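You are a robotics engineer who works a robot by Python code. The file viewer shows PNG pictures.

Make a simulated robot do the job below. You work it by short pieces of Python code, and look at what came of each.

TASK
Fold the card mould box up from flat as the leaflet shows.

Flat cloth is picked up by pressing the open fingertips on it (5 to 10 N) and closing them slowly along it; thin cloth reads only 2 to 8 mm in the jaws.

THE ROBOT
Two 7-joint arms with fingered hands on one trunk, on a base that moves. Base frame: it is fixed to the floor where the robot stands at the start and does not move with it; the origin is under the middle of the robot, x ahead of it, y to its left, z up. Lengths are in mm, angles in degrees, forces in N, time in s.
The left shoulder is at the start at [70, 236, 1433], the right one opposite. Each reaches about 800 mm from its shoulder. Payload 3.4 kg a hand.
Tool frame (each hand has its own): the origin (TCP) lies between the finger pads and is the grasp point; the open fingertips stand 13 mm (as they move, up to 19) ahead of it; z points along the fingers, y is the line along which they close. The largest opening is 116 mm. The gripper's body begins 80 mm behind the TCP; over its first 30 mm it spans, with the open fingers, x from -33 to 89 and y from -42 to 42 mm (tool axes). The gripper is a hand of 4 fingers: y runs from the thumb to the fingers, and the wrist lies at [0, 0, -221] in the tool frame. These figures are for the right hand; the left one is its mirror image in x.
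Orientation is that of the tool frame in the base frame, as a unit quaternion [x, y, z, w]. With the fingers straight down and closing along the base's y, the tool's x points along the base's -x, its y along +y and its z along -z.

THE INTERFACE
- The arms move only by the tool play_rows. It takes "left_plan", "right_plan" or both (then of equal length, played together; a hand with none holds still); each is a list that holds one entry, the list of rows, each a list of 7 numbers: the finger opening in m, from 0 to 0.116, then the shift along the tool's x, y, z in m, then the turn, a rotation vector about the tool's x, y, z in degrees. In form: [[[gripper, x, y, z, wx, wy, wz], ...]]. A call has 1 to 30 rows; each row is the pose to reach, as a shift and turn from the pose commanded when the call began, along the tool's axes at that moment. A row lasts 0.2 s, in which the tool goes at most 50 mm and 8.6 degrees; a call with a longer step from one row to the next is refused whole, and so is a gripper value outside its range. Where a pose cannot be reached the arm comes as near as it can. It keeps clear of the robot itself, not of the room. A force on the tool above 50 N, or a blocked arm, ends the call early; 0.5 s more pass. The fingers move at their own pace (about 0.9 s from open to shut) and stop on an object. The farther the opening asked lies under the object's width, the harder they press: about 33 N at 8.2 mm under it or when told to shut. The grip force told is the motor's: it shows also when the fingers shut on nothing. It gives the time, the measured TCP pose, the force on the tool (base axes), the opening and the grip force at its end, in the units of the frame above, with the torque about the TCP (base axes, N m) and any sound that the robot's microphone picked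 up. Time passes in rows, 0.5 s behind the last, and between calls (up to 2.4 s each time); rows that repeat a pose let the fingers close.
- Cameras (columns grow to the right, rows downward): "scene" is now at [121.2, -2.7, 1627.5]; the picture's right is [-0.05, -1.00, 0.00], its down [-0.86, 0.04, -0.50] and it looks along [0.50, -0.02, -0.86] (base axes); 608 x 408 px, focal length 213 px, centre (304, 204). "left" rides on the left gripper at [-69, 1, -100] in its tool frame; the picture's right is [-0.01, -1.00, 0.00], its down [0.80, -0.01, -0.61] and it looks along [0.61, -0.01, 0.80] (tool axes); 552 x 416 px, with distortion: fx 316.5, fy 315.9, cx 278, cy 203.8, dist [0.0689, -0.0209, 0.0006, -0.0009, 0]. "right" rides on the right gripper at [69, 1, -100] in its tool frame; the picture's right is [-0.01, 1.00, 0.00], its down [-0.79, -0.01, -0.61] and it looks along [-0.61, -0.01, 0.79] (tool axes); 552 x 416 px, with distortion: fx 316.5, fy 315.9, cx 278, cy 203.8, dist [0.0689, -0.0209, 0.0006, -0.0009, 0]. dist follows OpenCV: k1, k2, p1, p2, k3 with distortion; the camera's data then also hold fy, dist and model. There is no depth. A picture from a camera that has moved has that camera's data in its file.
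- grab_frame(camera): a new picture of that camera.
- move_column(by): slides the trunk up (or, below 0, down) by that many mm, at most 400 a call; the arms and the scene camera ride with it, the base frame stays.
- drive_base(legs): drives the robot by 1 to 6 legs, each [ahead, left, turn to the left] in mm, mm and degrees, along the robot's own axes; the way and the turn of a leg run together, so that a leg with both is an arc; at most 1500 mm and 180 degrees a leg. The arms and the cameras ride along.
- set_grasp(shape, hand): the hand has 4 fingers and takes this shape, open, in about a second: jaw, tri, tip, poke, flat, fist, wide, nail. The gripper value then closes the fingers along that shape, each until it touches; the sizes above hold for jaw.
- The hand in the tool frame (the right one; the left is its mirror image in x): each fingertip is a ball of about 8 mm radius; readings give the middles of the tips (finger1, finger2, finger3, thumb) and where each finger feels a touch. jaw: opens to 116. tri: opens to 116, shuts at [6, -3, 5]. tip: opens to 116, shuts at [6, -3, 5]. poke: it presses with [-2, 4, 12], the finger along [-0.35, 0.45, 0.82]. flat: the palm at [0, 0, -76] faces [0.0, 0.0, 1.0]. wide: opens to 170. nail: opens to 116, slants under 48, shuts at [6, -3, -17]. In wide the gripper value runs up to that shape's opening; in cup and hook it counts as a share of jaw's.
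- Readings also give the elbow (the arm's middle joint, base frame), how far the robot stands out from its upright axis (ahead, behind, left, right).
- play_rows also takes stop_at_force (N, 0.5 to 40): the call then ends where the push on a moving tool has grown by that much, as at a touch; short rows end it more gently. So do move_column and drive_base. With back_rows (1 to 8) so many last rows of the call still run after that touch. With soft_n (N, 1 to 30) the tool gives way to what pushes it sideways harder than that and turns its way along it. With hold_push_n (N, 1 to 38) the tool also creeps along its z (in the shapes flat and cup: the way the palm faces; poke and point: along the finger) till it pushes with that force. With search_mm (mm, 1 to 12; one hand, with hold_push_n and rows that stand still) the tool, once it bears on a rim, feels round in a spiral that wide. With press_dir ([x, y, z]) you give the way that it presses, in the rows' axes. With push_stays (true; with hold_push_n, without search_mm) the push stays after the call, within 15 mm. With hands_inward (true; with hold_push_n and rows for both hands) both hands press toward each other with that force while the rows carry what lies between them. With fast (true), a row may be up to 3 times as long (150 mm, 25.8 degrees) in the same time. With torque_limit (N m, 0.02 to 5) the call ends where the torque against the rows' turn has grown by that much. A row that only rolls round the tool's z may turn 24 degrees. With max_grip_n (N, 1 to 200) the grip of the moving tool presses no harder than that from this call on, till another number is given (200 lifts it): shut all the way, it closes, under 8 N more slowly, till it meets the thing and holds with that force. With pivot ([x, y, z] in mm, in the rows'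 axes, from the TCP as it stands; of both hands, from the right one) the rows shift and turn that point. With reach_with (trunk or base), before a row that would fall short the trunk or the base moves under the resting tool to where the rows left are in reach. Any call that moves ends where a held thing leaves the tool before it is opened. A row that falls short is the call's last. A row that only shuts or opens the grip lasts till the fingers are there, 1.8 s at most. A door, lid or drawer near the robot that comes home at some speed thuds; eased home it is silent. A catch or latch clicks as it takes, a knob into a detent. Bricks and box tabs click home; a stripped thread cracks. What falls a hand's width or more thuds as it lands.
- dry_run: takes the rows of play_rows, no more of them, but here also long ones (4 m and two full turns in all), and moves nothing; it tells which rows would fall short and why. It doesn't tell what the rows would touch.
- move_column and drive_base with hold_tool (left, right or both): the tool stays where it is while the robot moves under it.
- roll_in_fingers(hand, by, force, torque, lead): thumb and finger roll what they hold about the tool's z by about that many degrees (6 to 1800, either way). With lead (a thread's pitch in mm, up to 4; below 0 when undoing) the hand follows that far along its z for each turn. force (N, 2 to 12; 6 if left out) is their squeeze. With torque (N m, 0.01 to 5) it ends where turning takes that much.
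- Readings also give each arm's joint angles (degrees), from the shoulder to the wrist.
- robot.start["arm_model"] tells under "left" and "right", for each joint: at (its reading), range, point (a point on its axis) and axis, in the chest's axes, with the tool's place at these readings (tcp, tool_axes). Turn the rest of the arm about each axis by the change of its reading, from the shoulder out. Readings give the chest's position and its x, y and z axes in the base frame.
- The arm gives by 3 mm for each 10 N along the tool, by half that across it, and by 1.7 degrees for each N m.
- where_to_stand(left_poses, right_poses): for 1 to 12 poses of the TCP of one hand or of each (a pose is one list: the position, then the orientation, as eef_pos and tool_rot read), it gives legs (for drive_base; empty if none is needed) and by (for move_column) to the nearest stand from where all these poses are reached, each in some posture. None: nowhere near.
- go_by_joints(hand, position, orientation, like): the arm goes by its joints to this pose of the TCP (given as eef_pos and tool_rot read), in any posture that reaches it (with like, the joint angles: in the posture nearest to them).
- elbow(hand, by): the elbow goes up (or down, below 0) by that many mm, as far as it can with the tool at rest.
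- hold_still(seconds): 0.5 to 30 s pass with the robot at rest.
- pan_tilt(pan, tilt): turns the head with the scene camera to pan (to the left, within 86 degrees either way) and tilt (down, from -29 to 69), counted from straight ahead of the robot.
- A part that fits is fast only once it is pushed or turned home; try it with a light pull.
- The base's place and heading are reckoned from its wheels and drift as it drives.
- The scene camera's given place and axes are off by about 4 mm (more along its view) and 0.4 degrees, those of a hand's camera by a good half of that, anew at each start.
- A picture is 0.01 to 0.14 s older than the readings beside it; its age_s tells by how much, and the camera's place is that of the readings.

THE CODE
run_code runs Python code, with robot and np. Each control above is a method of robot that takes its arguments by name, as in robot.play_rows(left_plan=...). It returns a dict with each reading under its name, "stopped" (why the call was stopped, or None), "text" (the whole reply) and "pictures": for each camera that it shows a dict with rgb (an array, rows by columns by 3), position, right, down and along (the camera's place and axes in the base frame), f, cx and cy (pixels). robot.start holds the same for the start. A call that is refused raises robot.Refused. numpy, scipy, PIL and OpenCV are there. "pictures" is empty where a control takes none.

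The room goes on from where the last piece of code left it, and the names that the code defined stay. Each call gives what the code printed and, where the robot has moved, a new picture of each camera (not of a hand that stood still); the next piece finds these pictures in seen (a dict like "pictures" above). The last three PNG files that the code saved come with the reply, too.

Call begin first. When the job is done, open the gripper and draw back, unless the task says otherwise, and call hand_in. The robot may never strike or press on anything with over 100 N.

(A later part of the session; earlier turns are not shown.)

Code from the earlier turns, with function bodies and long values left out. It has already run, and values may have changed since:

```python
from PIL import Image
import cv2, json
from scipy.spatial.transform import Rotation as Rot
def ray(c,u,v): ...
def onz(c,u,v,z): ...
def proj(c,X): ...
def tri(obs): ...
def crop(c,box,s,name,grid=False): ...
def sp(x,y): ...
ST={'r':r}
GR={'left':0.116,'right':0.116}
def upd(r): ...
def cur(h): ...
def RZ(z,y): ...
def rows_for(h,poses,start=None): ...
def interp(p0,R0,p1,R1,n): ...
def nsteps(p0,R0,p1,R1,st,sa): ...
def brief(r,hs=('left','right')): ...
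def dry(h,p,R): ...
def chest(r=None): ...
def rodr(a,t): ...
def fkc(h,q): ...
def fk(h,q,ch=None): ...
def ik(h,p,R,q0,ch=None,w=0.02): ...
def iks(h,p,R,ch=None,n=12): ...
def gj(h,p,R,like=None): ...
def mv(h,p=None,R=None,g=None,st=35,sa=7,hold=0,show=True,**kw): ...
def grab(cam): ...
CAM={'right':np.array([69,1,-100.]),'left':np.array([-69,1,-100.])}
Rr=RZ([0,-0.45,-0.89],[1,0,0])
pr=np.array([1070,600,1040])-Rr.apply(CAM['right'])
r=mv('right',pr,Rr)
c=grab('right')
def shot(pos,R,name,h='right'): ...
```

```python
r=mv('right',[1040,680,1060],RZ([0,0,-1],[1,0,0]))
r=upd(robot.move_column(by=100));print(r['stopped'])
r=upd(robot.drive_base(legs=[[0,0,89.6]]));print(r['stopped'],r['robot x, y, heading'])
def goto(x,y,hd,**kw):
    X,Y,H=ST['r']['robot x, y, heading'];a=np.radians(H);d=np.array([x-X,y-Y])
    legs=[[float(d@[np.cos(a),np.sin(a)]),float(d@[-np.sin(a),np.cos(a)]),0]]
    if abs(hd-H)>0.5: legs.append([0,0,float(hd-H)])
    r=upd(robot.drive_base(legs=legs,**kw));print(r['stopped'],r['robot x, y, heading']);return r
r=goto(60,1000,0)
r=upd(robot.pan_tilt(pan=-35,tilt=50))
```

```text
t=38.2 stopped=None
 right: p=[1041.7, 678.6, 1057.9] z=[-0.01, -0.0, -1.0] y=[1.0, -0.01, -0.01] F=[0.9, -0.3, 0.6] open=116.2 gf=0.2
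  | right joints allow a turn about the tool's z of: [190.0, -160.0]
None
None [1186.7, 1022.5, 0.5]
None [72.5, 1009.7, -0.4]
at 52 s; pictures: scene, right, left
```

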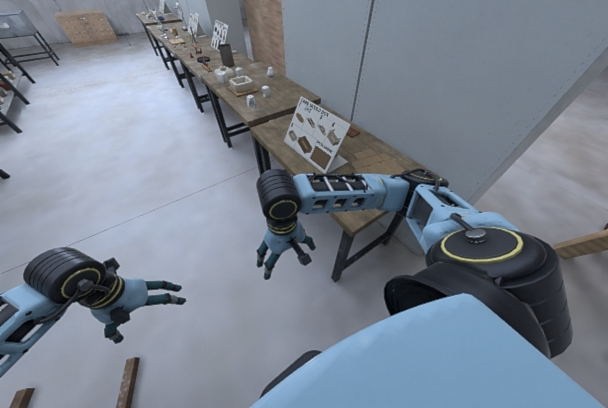

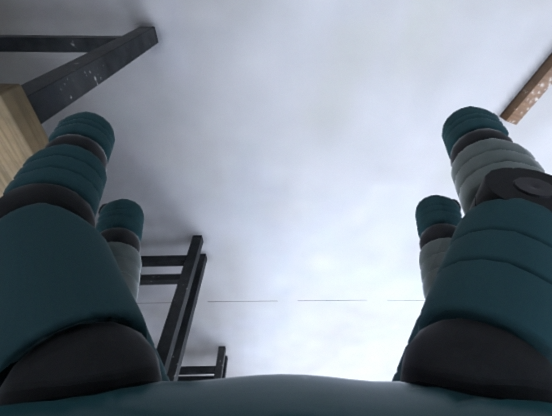

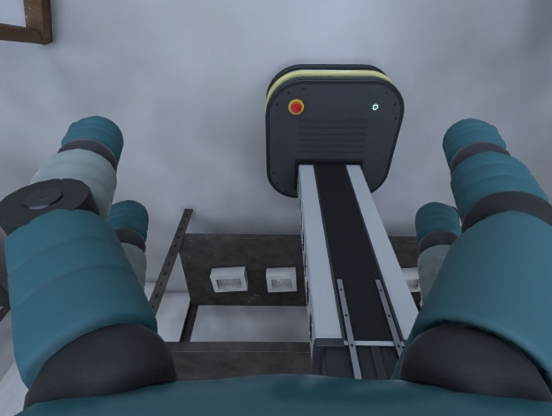

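```python
c=seen['scene'];print(onz(c,335,280,0),onz(c,250,128,800))
r=goto(72,240,-0.4)
r=upd(robot.pan_tilt(pan=-10,tilt=58));print(r['stands out'],r['right_elbow'])
c=grab('scene');crop(c,(150,20,450,320),4,'a.png',20)
```

```text
[545.2 419.4   0. ] [1580.6  466.9  800. ]
None [77.4, 255.4, 0.1]
[525.0, 263.0, 491.0, 496.0] [305.2, -163.1, 1309.0]
at 57 s; pictures: scene, right, left, a.png
```

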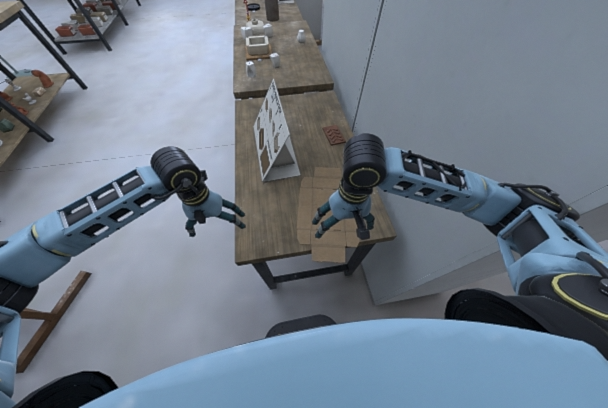

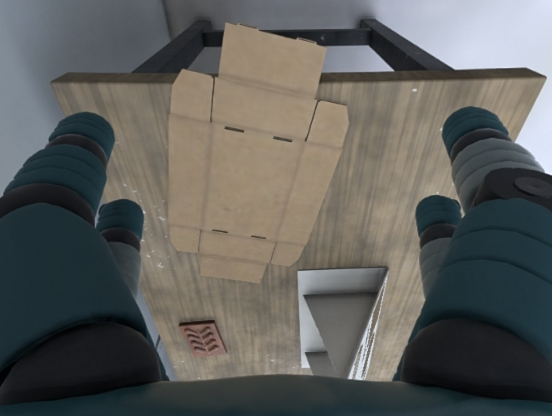

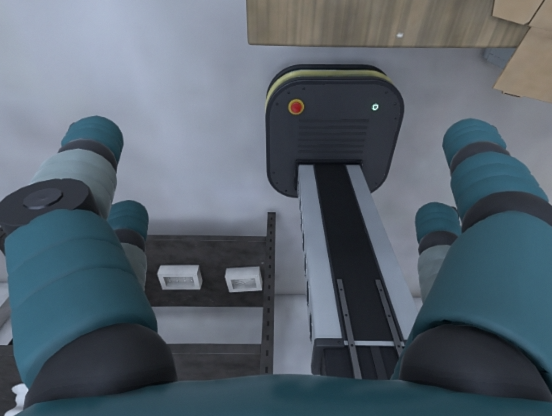

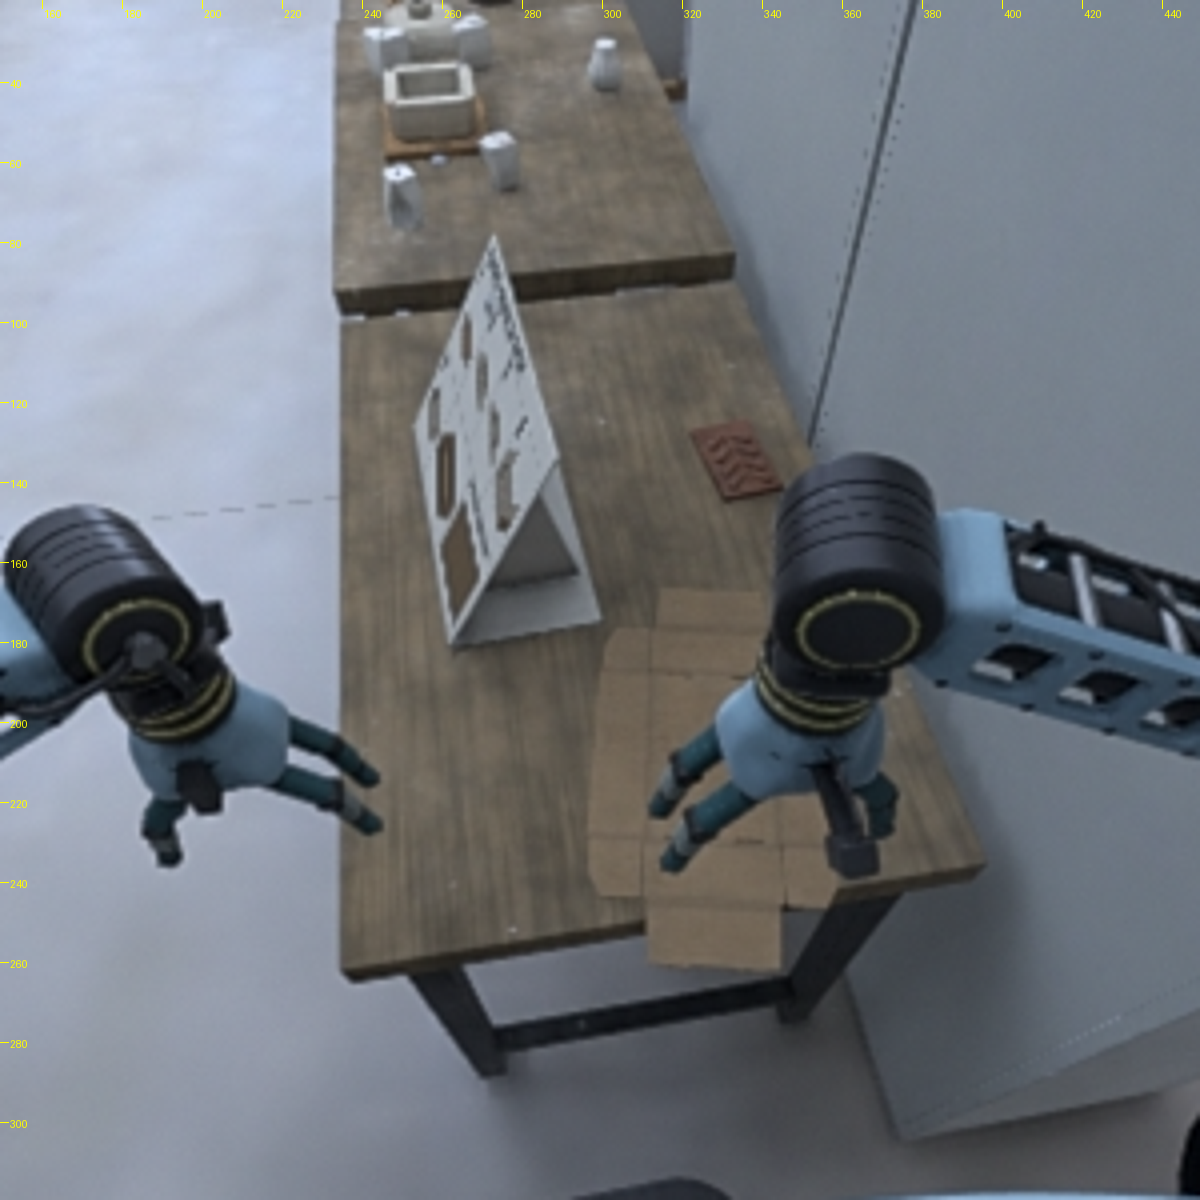

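```python
from PIL import ImageDraw
def top(c,x0,x1,y0,y1,z,s,name=None,grid=50):
    # image: up=+x, left=+y
    H=int((x1-x0)*s);W=int((y1-y0)*s)
    X=x1-(np.arange(H)+.5)/s;Y=y1-(np.arange(W)+.5)/s
    XX,YY=np.meshgrid(X,Y,indexing='ij');uv=proj(c,np.stack([XX.ravel(),YY.ravel(),np.full(XX.size,z)],1)).reshape(H,W,2).astype(np.float32)
    a=cv2.remap(c['rgb'],uv[...,0],uv[...,1],cv2.INTER_CUBIC);im=Image.fromarray(a);d=ImageDraw.Draw(im)
    if grid:
        for x in range(int(x0//grid+1)*grid,int(x1),grid):
            d.text((2,(x1-x)*s-10),str(x),fill=(255,255,0))
            for y in range(int(y0//grid+1)*grid,int(y1),grid):
                u,v=(y1-y)*s,(x1-x)*s;d.line([(u-3,v),(u+3,v)],fill=(0,255,255));d.line([(u,v-3),(u,v+3)],fill=(0,255,255))
        for y in range(int(y0//grid+1)*grid,int(y1),grid): d.text(((y1-y)*s,2),str(y),fill=(255,255,0))
    if name: im.save(name)
    return im
cc0=seen['right']
r=upd(robot.elbow(hand='right',by=-90));print(r['stands out'],r['right_elbow'],r['right_joint angles'],r['stopped'])
cc0=grab('right');top(cc0,380,960,-260,480,802,1.7,'a.png')
c=grab('scene');print(onz(c,376,304,0))
```

```text
[525.0, 263.0, 491.0, 479.0] [291.5, -144.2, 1272.0] [35.9, 42.3, -46.8, 132.0, 60.8, -113.8, -21.0] None
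[ 301.2 -280.2    0. ]
at 58 s; pictures: scene, a.png
```

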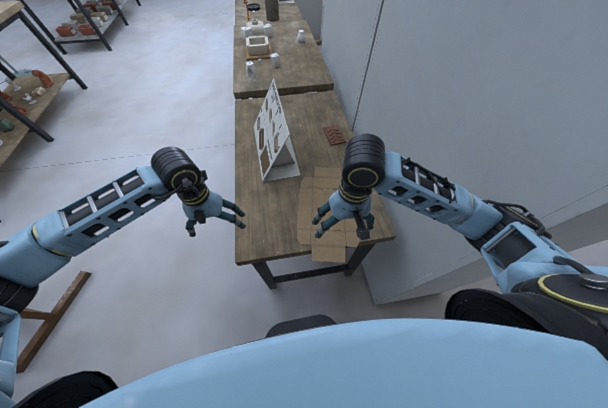

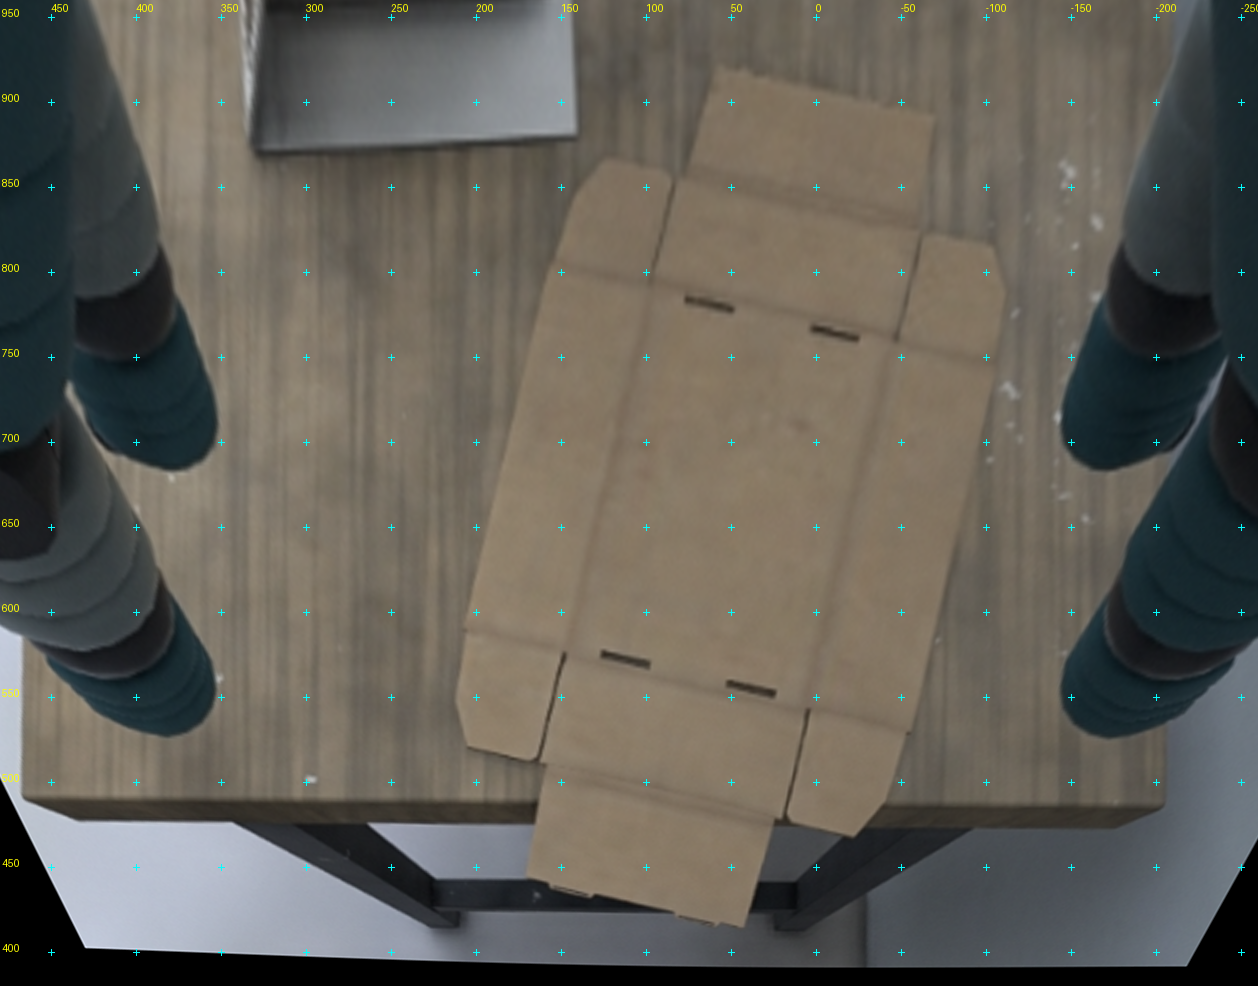

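```python
Rd=RZ([0,0,-1],[0,1,0])
r=mv('right',[470,100,900],Rd);print(r['stands out'],r['right_elbow'],r['right_joint angles'])
cc1=grab('right');Image.fromarray(cc1['rgb'][::-1,::-1]).resize((1214,915),Image.BICUBIC).save('a.png')
top(cc1,390,700,-80,240,802,3.6,'b.png')
```

```text
t=60.7 stopped=None
 right: p=[469.9, 97.5, 898.9] z=[0.0, -0.0, -1.0] y=[0.0, 1.0, 0.0] F=[-0.2, 0.1, -0.6] open=116.2 gf=0.2
  | right joints allow a turn about the tool's z of: [250.0, -150.0]
[525.0, 263.0, 491.0, 447.0] [273.0, -113.1, 1225.1] [28.0, 35.2, -65.9, 89.7, 41.3, -73.8, -39.2]
at 61 s; pictures: scene, right, a.png, b.png
```

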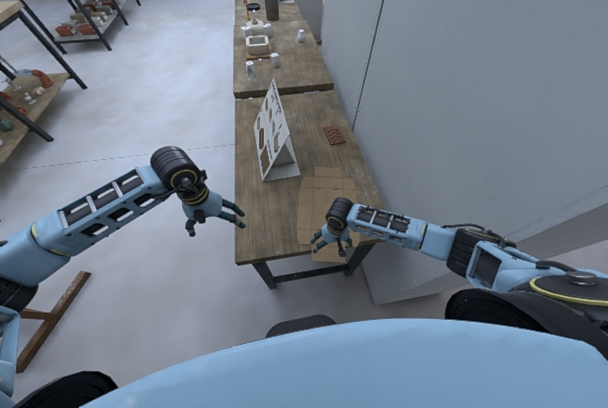

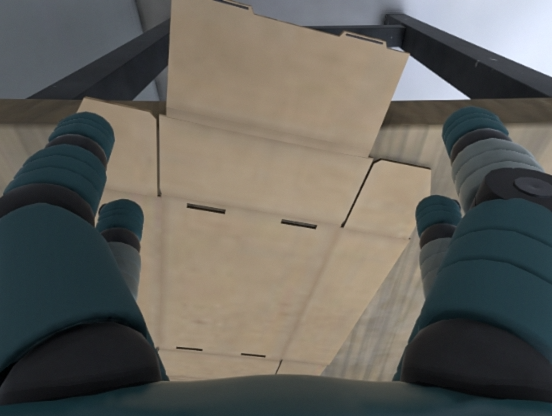

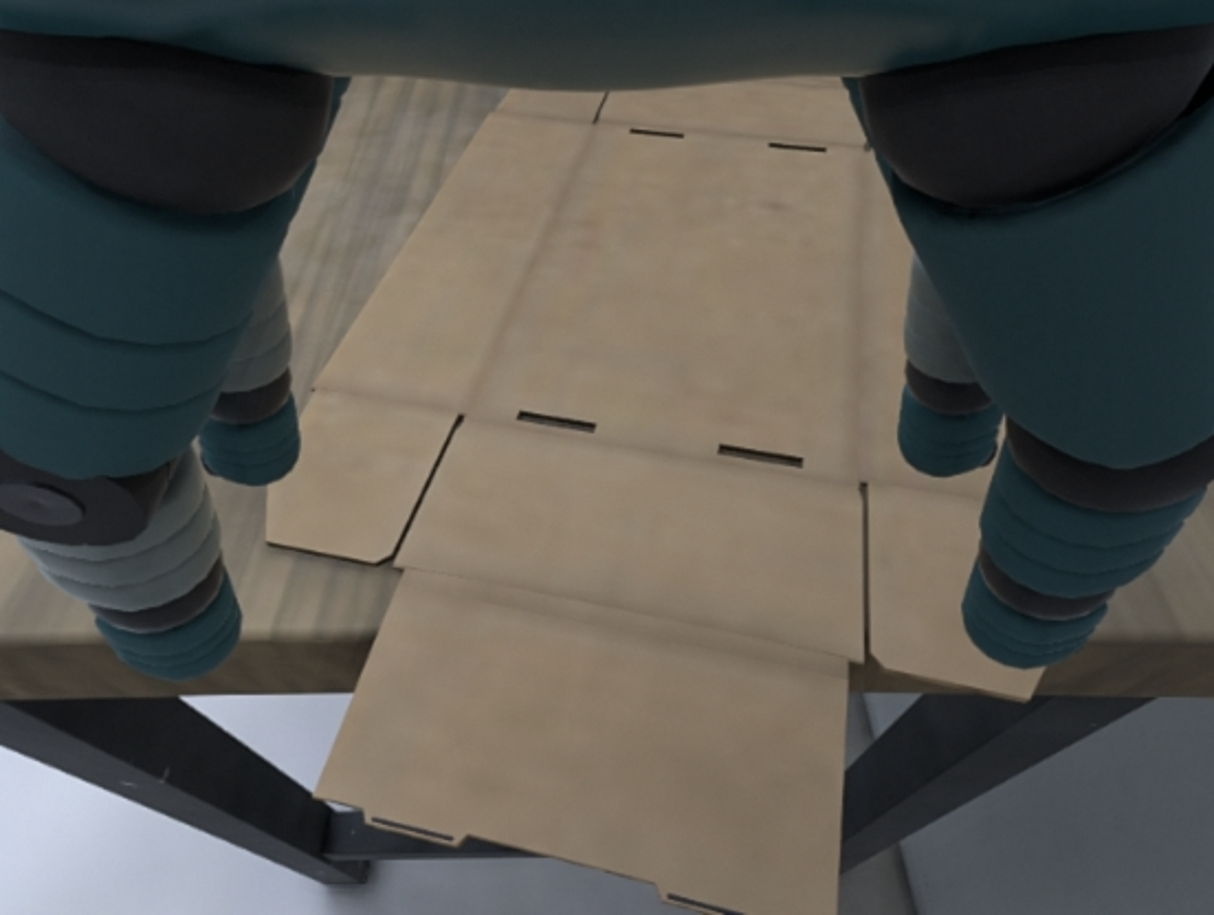

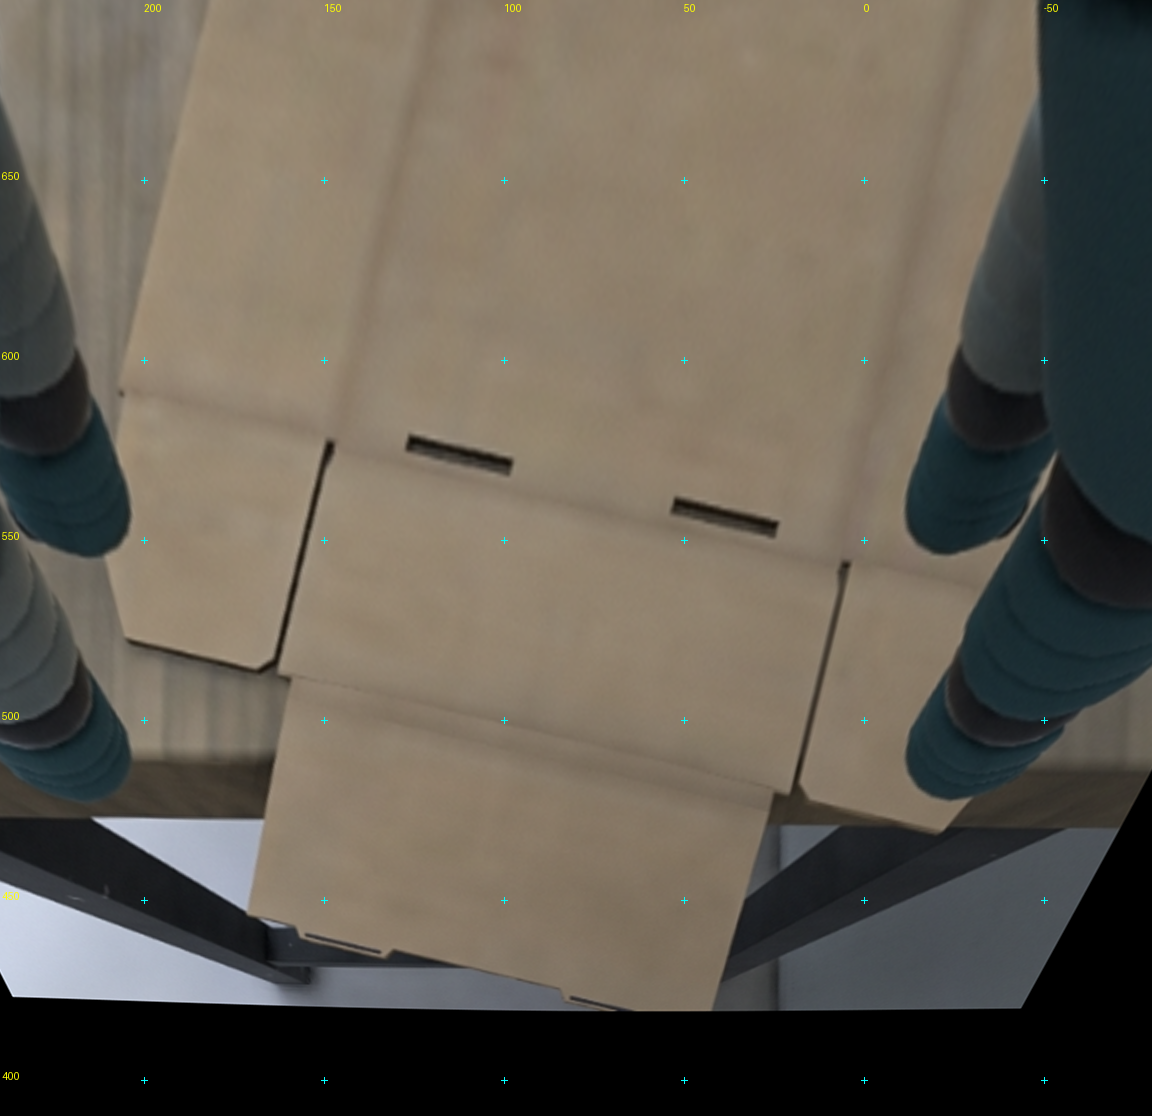

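```python
def grip(h,g,n=1,**kw):
    GR[h]=g
    return upd(robot.play_rows(**{h+'_plan':[[[g,0,0,0,0,0,0]]*n]},**kw))
def shape(h,s):
    r=upd(robot.set_grasp(shape=s,hand=h));GR[h]=min(0.116,max(0,r[h+'_opening']/1000));print(s,r[h+'_opening'],r[h+'_fingertips'],r['stopped']);return r
shape('right','nail')
ims=[]
for g in (0.116,0.048,0.025,0.0):
    r=grip('right',g,2);print(g,r['right_opening'],r['right_fingertips'])
    ims.append(grab('right')['rgb'][::-1,::-1])
Image.fromarray(np.vstack([np.hstack(ims[:2]),np.hstack(ims[2:])])).save('a.png')
```

```text
nail 116.2 [[18.7, 65.6, 5.4], [-18.8, 66.5, 4.9], [-19.1, -66.1, 5.1], [19.3, -64.8, 5.3]] None
0.116 116.2 [[18.7, 65.6, 5.4], [-18.8, 66.5, 4.9], [-19.1, -66.1, 5.1], [19.3, -64.8, 5.3]]
0.048 48.1 [[19.8, 29.5, -13.4], [-19.1, 28.7, -13.6], [-19.3, -29.1, -13.2], [18.9, -27.8, -13.5]]
0.025 24.7 [[19.0, 21.0, -16.9], [-18.7, 20.7, -16.8], [-19.0, -20.7, -17.3], [18.8, -21.1, -17.7]]
0.0 0.0 [[18.4, 5.4, -19.3], [-19.1, 4.8, -19.1], [-19.4, -3.7, -18.7], [18.6, -3.8, -18.6]]
at 67 s; pictures: scene, right, a.png
```

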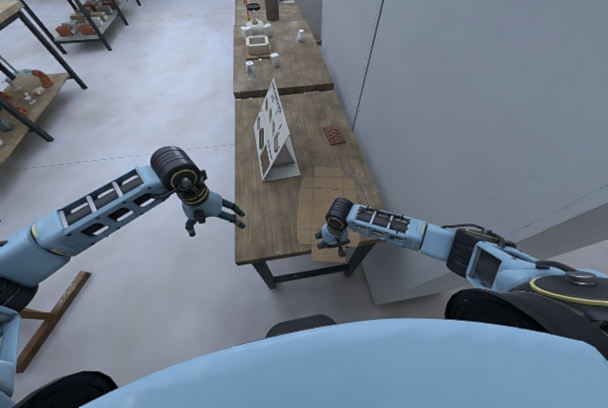

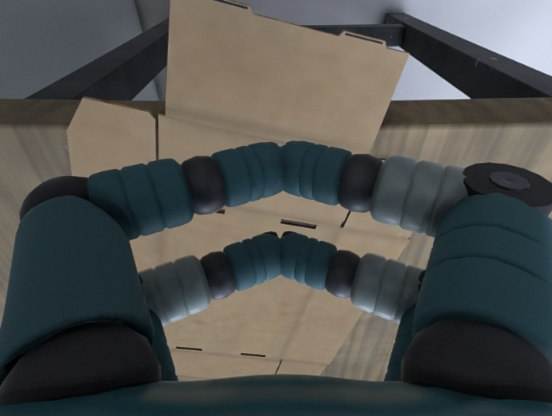

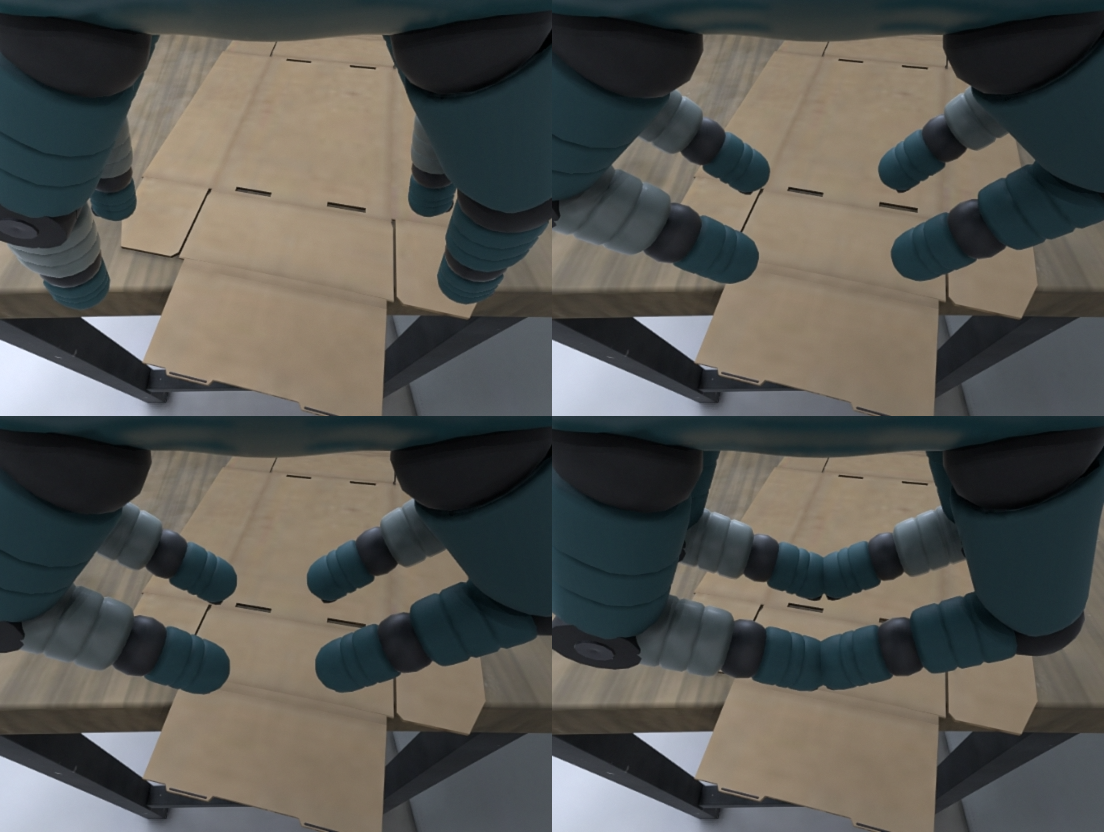

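```python
ims=[];sc=[]
for s,g in (('poke',None),('flat',None),('fist',None),('tip',0.0),('tri',0.0),('jaw',0.0)):
    r=shape('right',s)
    if g is not None: r=grip('right',g,2);print('  ',r['right_opening'],r['right_fingertips'])
    ims.append(grab('right')['rgb'][::-1,::-1]);sc.append(np.array(Image.fromarray(grab('scene')['rgb']).crop((300,205,370,275)).resize((420,420),Image.BICUBIC)))
Image.fromarray(np.vstack([np.hstack(ims[:3]),np.hstack(ims[3:])])).save('a.png')
Image.fromarray(np.vstack([np.hstack(sc[:3]),np.hstack(sc[3:])])).save('b.png')
```

```text
poke 0.0 [[19.4, 10.2, -17.8], [-19.1, 12.1, -17.2], [-18.6, -11.8, -17.0], [1.9, 1.7, 4.8]] None
flat 0.0 [[19.1, 18.3, 14.4], [-19.4, 11.0, 12.5], [-19.3, -11.5, 12.8], [8.4, 17.4, 3.1]] None
fist 0.0 [[19.5, -13.6, 2.6], [-19.7, 5.1, 10.8], [-18.9, -2.8, 10.4], [8.2, -1.7, 6.1]] None
tip 113.9 [[19.6, 50.7, 10.4], [-19.7, 48.1, 9.3], [-18.8, -54.1, 8.7], [17.0, -58.1, 6.6]] None
   0.2 [[18.8, 7.5, 4.6], [-18.6, 4.5, 2.9], [-19.4, -4.5, 4.0], [19.0, -1.9, 2.5]]
tri 115.4 [[18.6, 56.9, 8.5], [-19.1, 59.0, 6.8], [-18.6, -59.8, 6.6], [18.9, -62.2, 6.2]] None
   0.0 [[18.6, 7.5, 4.3], [-19.2, 5.9, 3.8], [-18.6, -2.3, 3.7], [18.6, -3.3, 2.6]]
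jaw 114.8 [[18.8, 59.8, 7.5], [-18.6, 60.5, 5.7], [-19.7, -57.5, 6.8], [19.3, -62.1, 7.0]] None
   0.1 [[19.0, 6.7, 5.7], [-19.1, 3.7, 3.9], [-19.4, -5.2, 3.9], [18.8, -2.7, 4.5]]
at 89 s; pictures: scene, a.png, b.png
```

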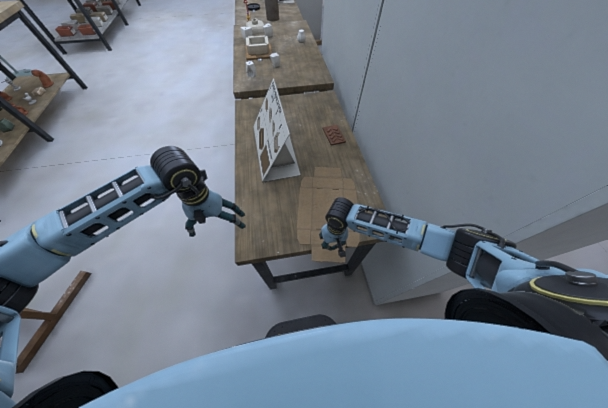

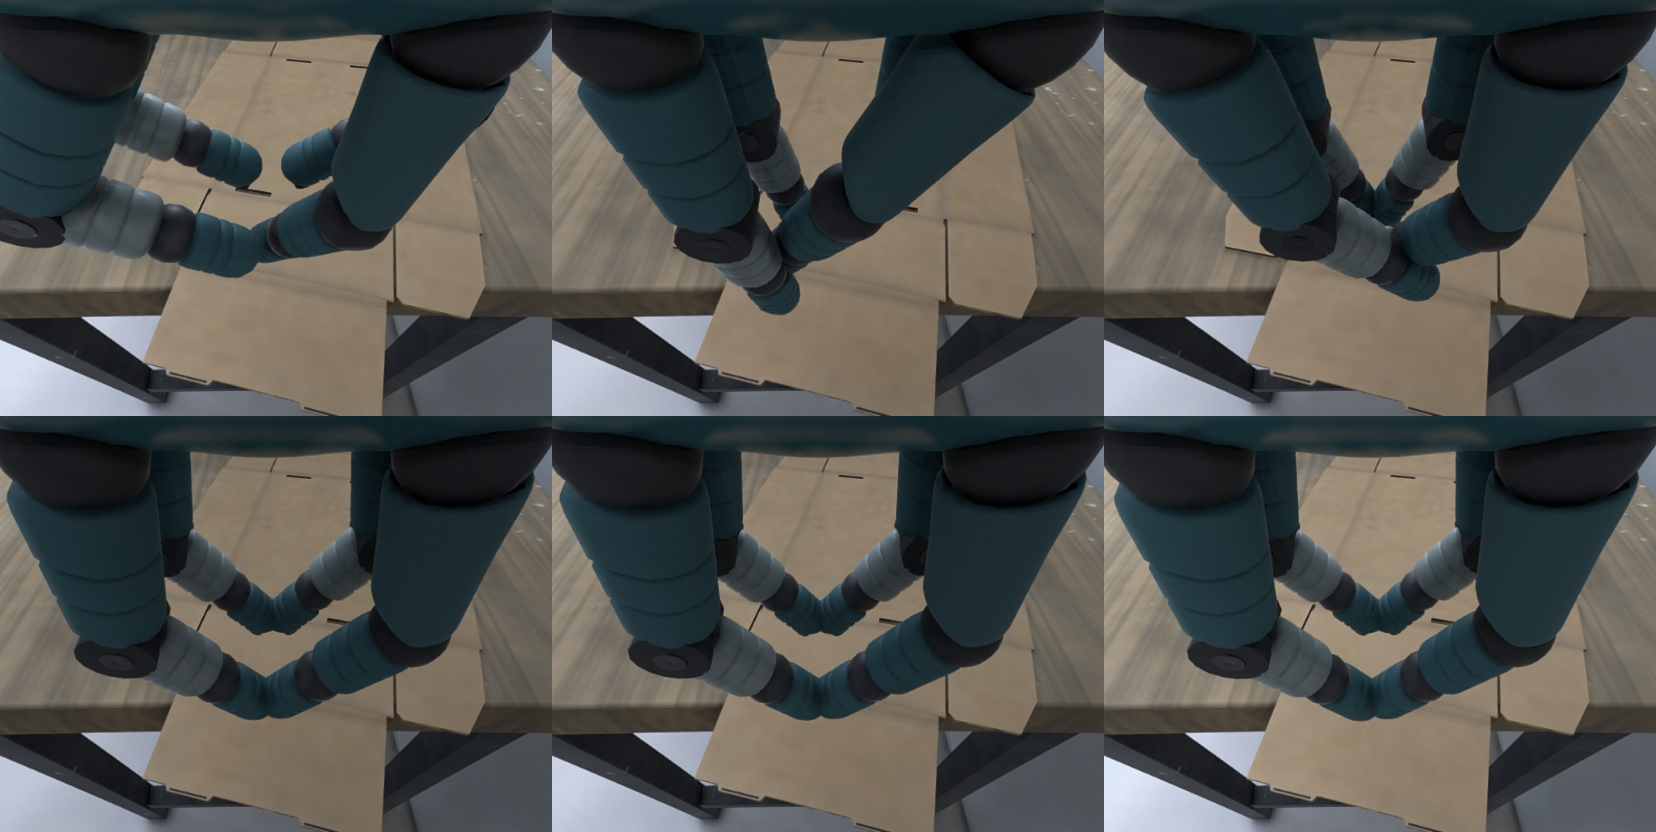

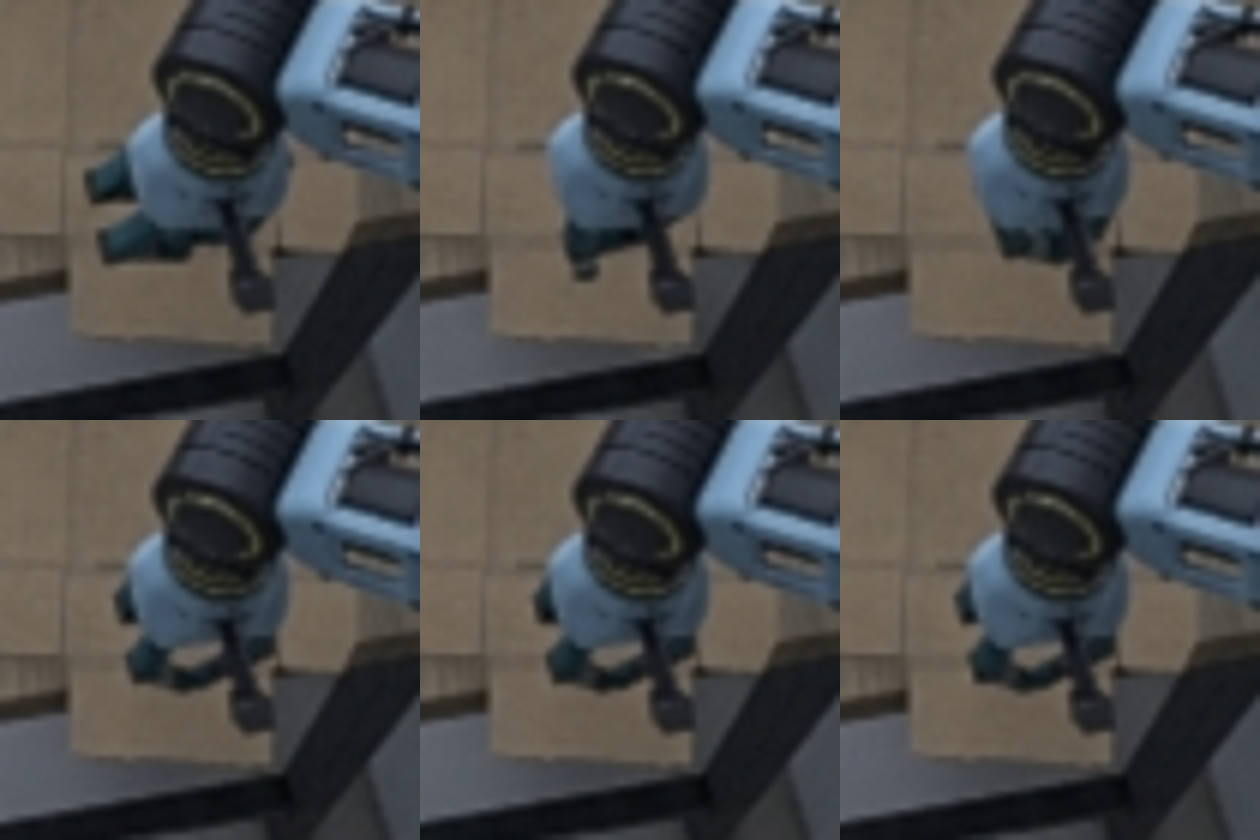

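```python
r=grip('right',0.116,2)
r=mv('right',[450,130,1020],Rd)
r=upd(robot.drive_base(legs=[[100,40,0]]));print(r['stopped'],r['robot x, y, heading'])
r=upd(robot.move_column(by=-90));print(r['stopped'],r['chest position'])
Rs=RZ([0,0,-1],[-1,0,0])
print(dry('left',[560,430,960],Rs));print(dry('right',[560,150,940],Rs))
r=mv('left',[560,430,960],Rs);r=mv('right',[560,150,940],Rs)
print(r['left_joint angles'],r['right_joint angles'],r['stands out'],r['right_elbow'])
r=upd(robot.pan_tilt(pan=0,tilt=58))
```

```text
t=91.7 stopped=None
 right: p=[449.7, 134.2, 1022.1] z=[0.0, -0.01, -1.0] y=[-0.0, 1.0, -0.01] F=[-0.2, -0.4, 0.2] open=115.5 gf=0.0
  | right joints allow a turn about the tool's z of: [250.0, -160.0]
None [176.5, 297.2, -0.0]
None [179.0, 301.5, 1341.3]
every row is in reach
left fingertips at the last pose, as now bent (base frame): [[494.0, 448.0, 954.0], [494.0, 410.0, 954.0], [626.0, 410.0, 954.0], [626.0, 448.0, 954.0]]
every row is in reach
right fingertips at the last pose, as now bent (base frame): [[493.0, 131.0, 935.0], [493.0, 169.0, 935.0], [624.0, 170.0, 935.0], [625.0, 132.0, 935.0]]
t=99.5 stopped=None
 left: p=[560.6, 429.6, 958.8] z=[-0.0, 0.0, -1.0] y=[-1.0, 0.0, 0.0] F=[0.1, -1.1, -0.6] open=115.8 gf=0.0
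  | left joints allow a turn about the tool's z of: [250.0, -140.0]
t=102.8 stopped=None
 right: p=[561.9, 150.1, 939.8] z=[-0.0, 0.0, -1.0] y=[-1.0, -0.0, 0.0] F=[1.1, 0.0, 0.0] open=115.5 gf=0.1
  | right joints allow a turn about the tool's z of: [340.0, -60.0]
[40.4, 39.8, -65.2, 112.8, -127.3, 93.9, 63.1] [46.2, 45.3, -74.2, 112.0, 56.2, -85.6, -116.3] [461.0, 263.0, 461.0, 479.0] [403.8, -108.6, 1200.4]
at 104 s; pictures: scene, right, left
```

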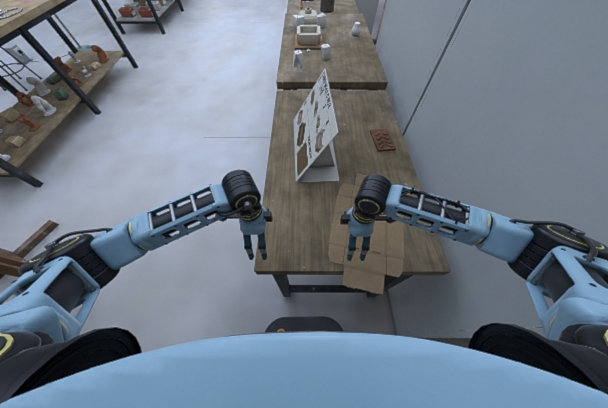

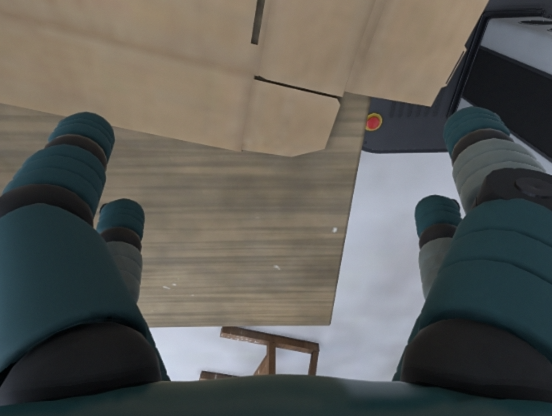

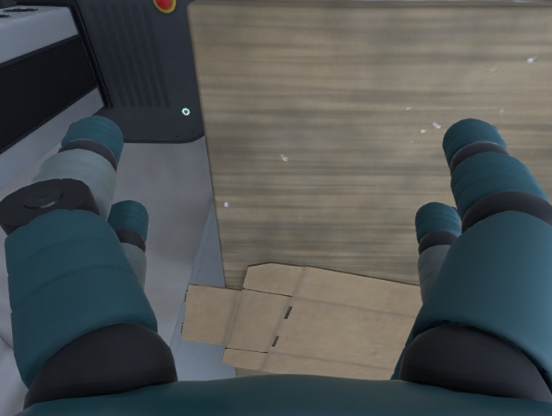

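```python
def RL(a,yaw=0):  # hand tilted by a deg; fingers point toward -y for a>0
    return Rot.from_euler('z',yaw,degrees=True)*Rot.from_euler('x',-a,degrees=True)*Rs
print(RL(45).as_matrix()[:,2])
print(dry('left',[560,290,900],RL(40)))
r=mv('left',[560,290,900],RL(40));print(r['left_joint angles'])
r=mv('right',[560,150,960],Rs)
ims=[];prof={}
for s,g in (('jaw',0.116),('jaw',0.05),('jaw',0.0),('nail',0.048)):
    if ST['r']['right_shape']!=s: shape('right',s)
    r=grip('right',g,3);print(r['right_fingertips']);c=grab('left');prof[(s,g)]=(c,cur('right'));ims.append(c['rgb'][::-1,::-1])
Image.fromarray(np.vstack([np.hstack(ims[:2]),np.hstack(ims[2:])])).resize((1656,1248),Image.BICUBIC).save('a.png')
```

```text
[ 0.  -0.7 -0.7]
every row is in reach
left fingertips at the last pose, as now bent (base frame): [[494.0, 301.0, 884.0], [494.0, 271.0, 908.0], [626.0, 272.0, 909.0], [626.0, 301.0, 884.0]]
t=105.7 stopped=None
 left: p=[559.0, 288.3, 900.2] z=[0.01, -0.64, -0.77] y=[-1.0, -0.0, -0.0] F=[0.7, 0.6, 0.2] open=115.8 gf=0.1
  | left joints allow a turn about the tool's z of: [220.0, -160.0]
[25.1, 31.6, -59.9, 96.9, -114.5, 53.7, 42.4]
t=106.5 stopped=None
 right: p=[557.8, 149.6, 958.6] z=[-0.0, 0.0, -1.0] y=[-1.0, -0.0, 0.0] F=[-0.7, -0.4, -0.4] open=115.5 gf=0.1
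  | right joints allow a turn about the tool's z of: [320.0, -60.0]
[[18.9, 66.7, 5.3], [-19.1, 64.6, 5.2], [-19.4, -65.7, 4.7], [18.8, -65.2, 4.9]]
[[18.3, 31.9, 3.7], [-18.1, 32.4, 4.0], [-18.3, -32.2, 4.0], [19.3, -33.2, 4.7]]
[[19.9, 6.1, 5.0], [-18.5, 6.2, 4.4], [-19.1, -3.1, 3.8], [19.6, -4.5, 3.9]]
nail 114.0 [[18.7, 59.7, 6.2], [-18.6, 56.5, 9.2], [-18.6, -58.4, 6.2], [19.3, -59.7, 6.8]] None
[[18.9, 28.2, -12.9], [-19.5, 28.3, -12.4], [-19.0, -27.5, -14.2], [18.9, -28.4, -13.4]]
at 116 s; pictures: scene, right, left, a.png
```

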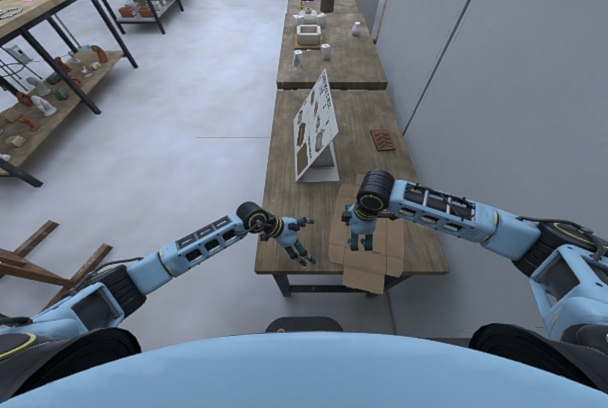

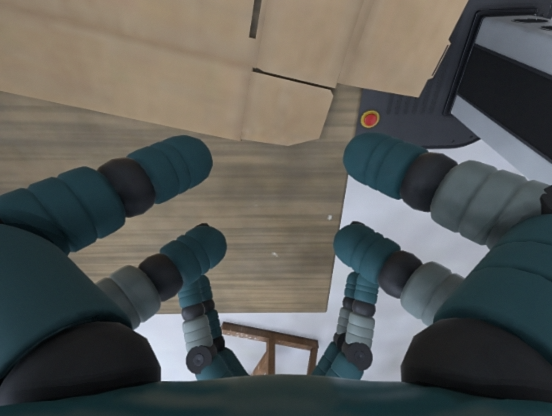

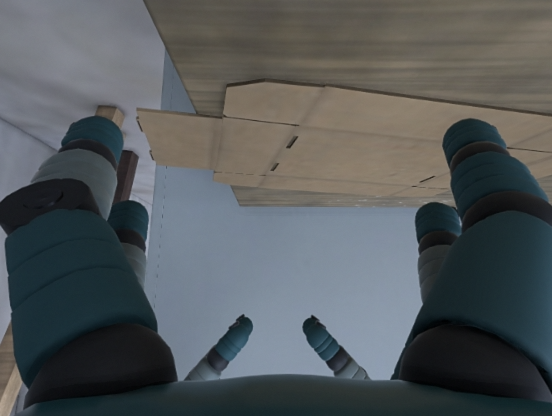

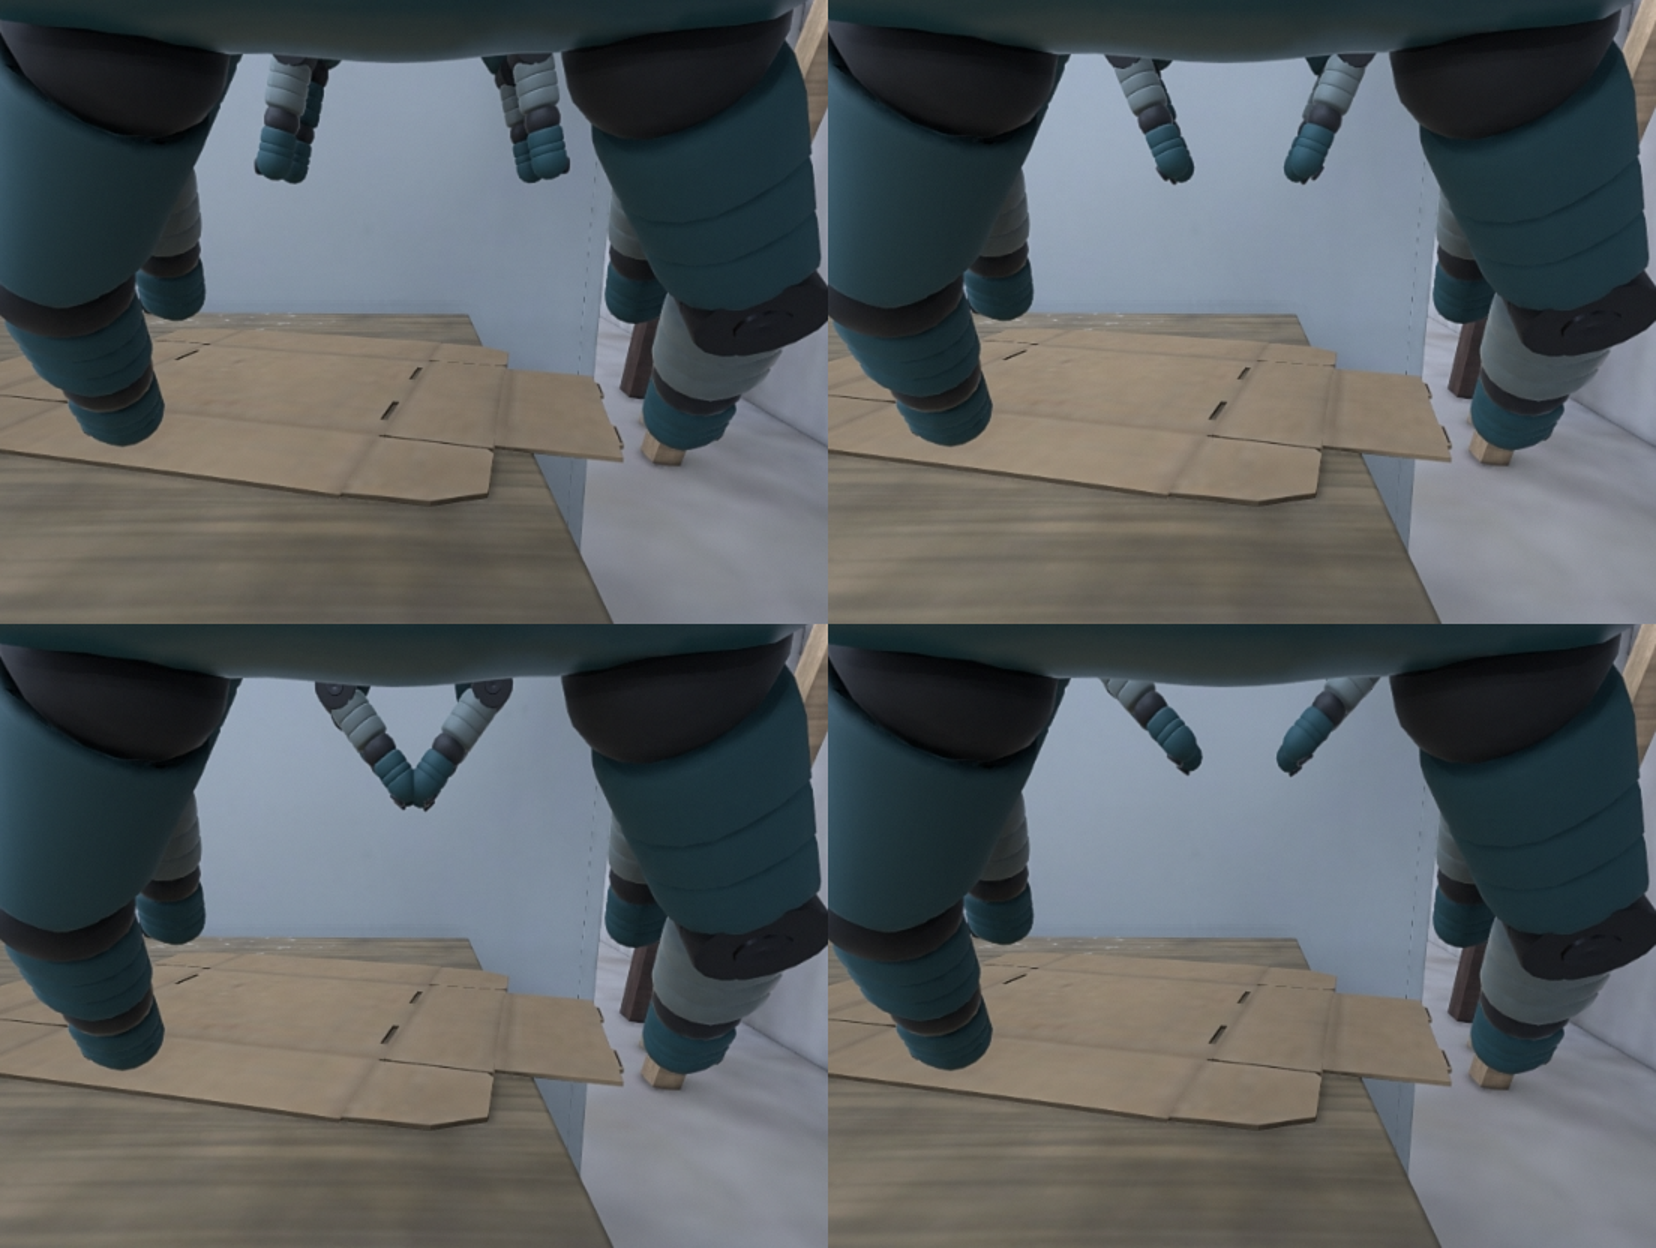

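```python
shape('right','jaw');grip('right',0.1,2)
r=mv('left',[560,450,930],RL(25))
r=mv('right',[560,290,840],Rs)
def touch(h,d,dist,f=3,st=2,show=True):
    p0,R0=cur(h);d=np.array(d,float);d/=np.linalg.norm(d)
    return mv(h,p0+d*dist,R0,st=st,stop_at_force=f,show=show)
r=touch('right',[0,0,-1],40,3,1.5);print(r['right_fingertips'])
r=upd(robot.hold_still(seconds=1));brief(r,('right',));print(r['right_fingertips'])
r=mv('right',[560,290,860],Rs)
r=mv('right',[620,30,1000],Rs);print(r['stands out'],r['right_elbow'])
c=grab('right');top(c,400,900,-150,480,802,1.8,'a.png')
```

```text
jaw 113.3 [[18.7, 65.3, 6.3], [-19.0, 65.1, 4.9], [-18.5, -65.4, 5.2], [18.8, -63.6, 4.9]] None
t=120.3 stopped=None
 left: p=[562.1, 448.2, 928.6] z=[-0.0, -0.43, -0.9] y=[-1.0, 0.0, 0.0] F=[0.2, 0.6, -0.4] open=115.8 gf=0.0
  | left joints allow a turn about the tool's z of: [210.0, -170.0]
t=122.1 stopped=None
 right: p=[565.6, 294.4, 843.1] z=[0.0, -0.0, -1.0] y=[-1.0, 0.0, -0.0] F=[0.1, -0.9, 0.6] open=99.4 gf=0.0
  | right joints allow a turn about the tool's z of: [230.0, -70.0]
t=127.1 stopped=stopped in row 23 (right hand): the force on the tool changed by as much as was asked; the commanded pose now lies on the row's line, as far along as the tool got
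 right: p=[562.6, 292.8, 813.1] z=[0.0, 0.0, -1.0] y=[-1.0, 0.0, -0.0] F=[0.9, -0.1, 0.7] open=99.9 gf=0.1
  | right_touch: [[19.2, 58.3, 12.2], -, -, -]
  | right joints allow a turn about the tool's z of: [230.0, -70.0]
  | stopped in row 23 (right hand): the force on the tool changed by as much as was asked; the commanded pose now lies on the row's line, as far along as the tool got
[[18.7, 57.9, 4.1], [-18.5, 57.7, 5.1], [-18.8, -57.9, 4.2], [18.3, -58.2, 5.3]]
t=128.1 stopped=None
 right: p=[562.4, 292.8, 812.9] z=[0.0, -0.0, -1.0] y=[-1.0, 0.0, -0.0] F=[-0.8, -0.1, 1.6] open=99.6 gf=0.0
  | left_mean force: [-0.26, 0.08, 0.07]
  | right_mean force: [0.25, 0.35, 1.1]
  | right_touch: [[18.8, 57.5, 12.2], [-18.6, 58.4, 11.4], -, -]
[[18.7, 57.9, 4.1], [-18.5, 57.7, 5.1], [-18.8, -57.9, 4.2], [18.3, -58.2, 5.3]]
t=129.5 stopped=None
 right: p=[560.7, 290.5, 856.9] z=[0.0, -0.0, -1.0] y=[-1.0, 0.0, 0.0] F=[0.5, -0.6, -0.2] open=99.6 gf=0.1
  | right joints allow a turn about the tool's z of: [230.0, -70.0]
t=132.0 stopped=None
 right: p=[620.6, 28.2, 1000.8] z=[0.0, 0.0, -1.0] y=[-1.0, 0.0, -0.0] F=[0.2, -0.6, -0.6] open=99.6 gf=0.1
  | right joints allow a turn about the tool's z of: [330.0, -30.0]
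[515.0, 263.0, 518.0, 532.0] [380.3, -158.2, 1253.8]
at 132 s; pictures: scene, right, left, a.png
```

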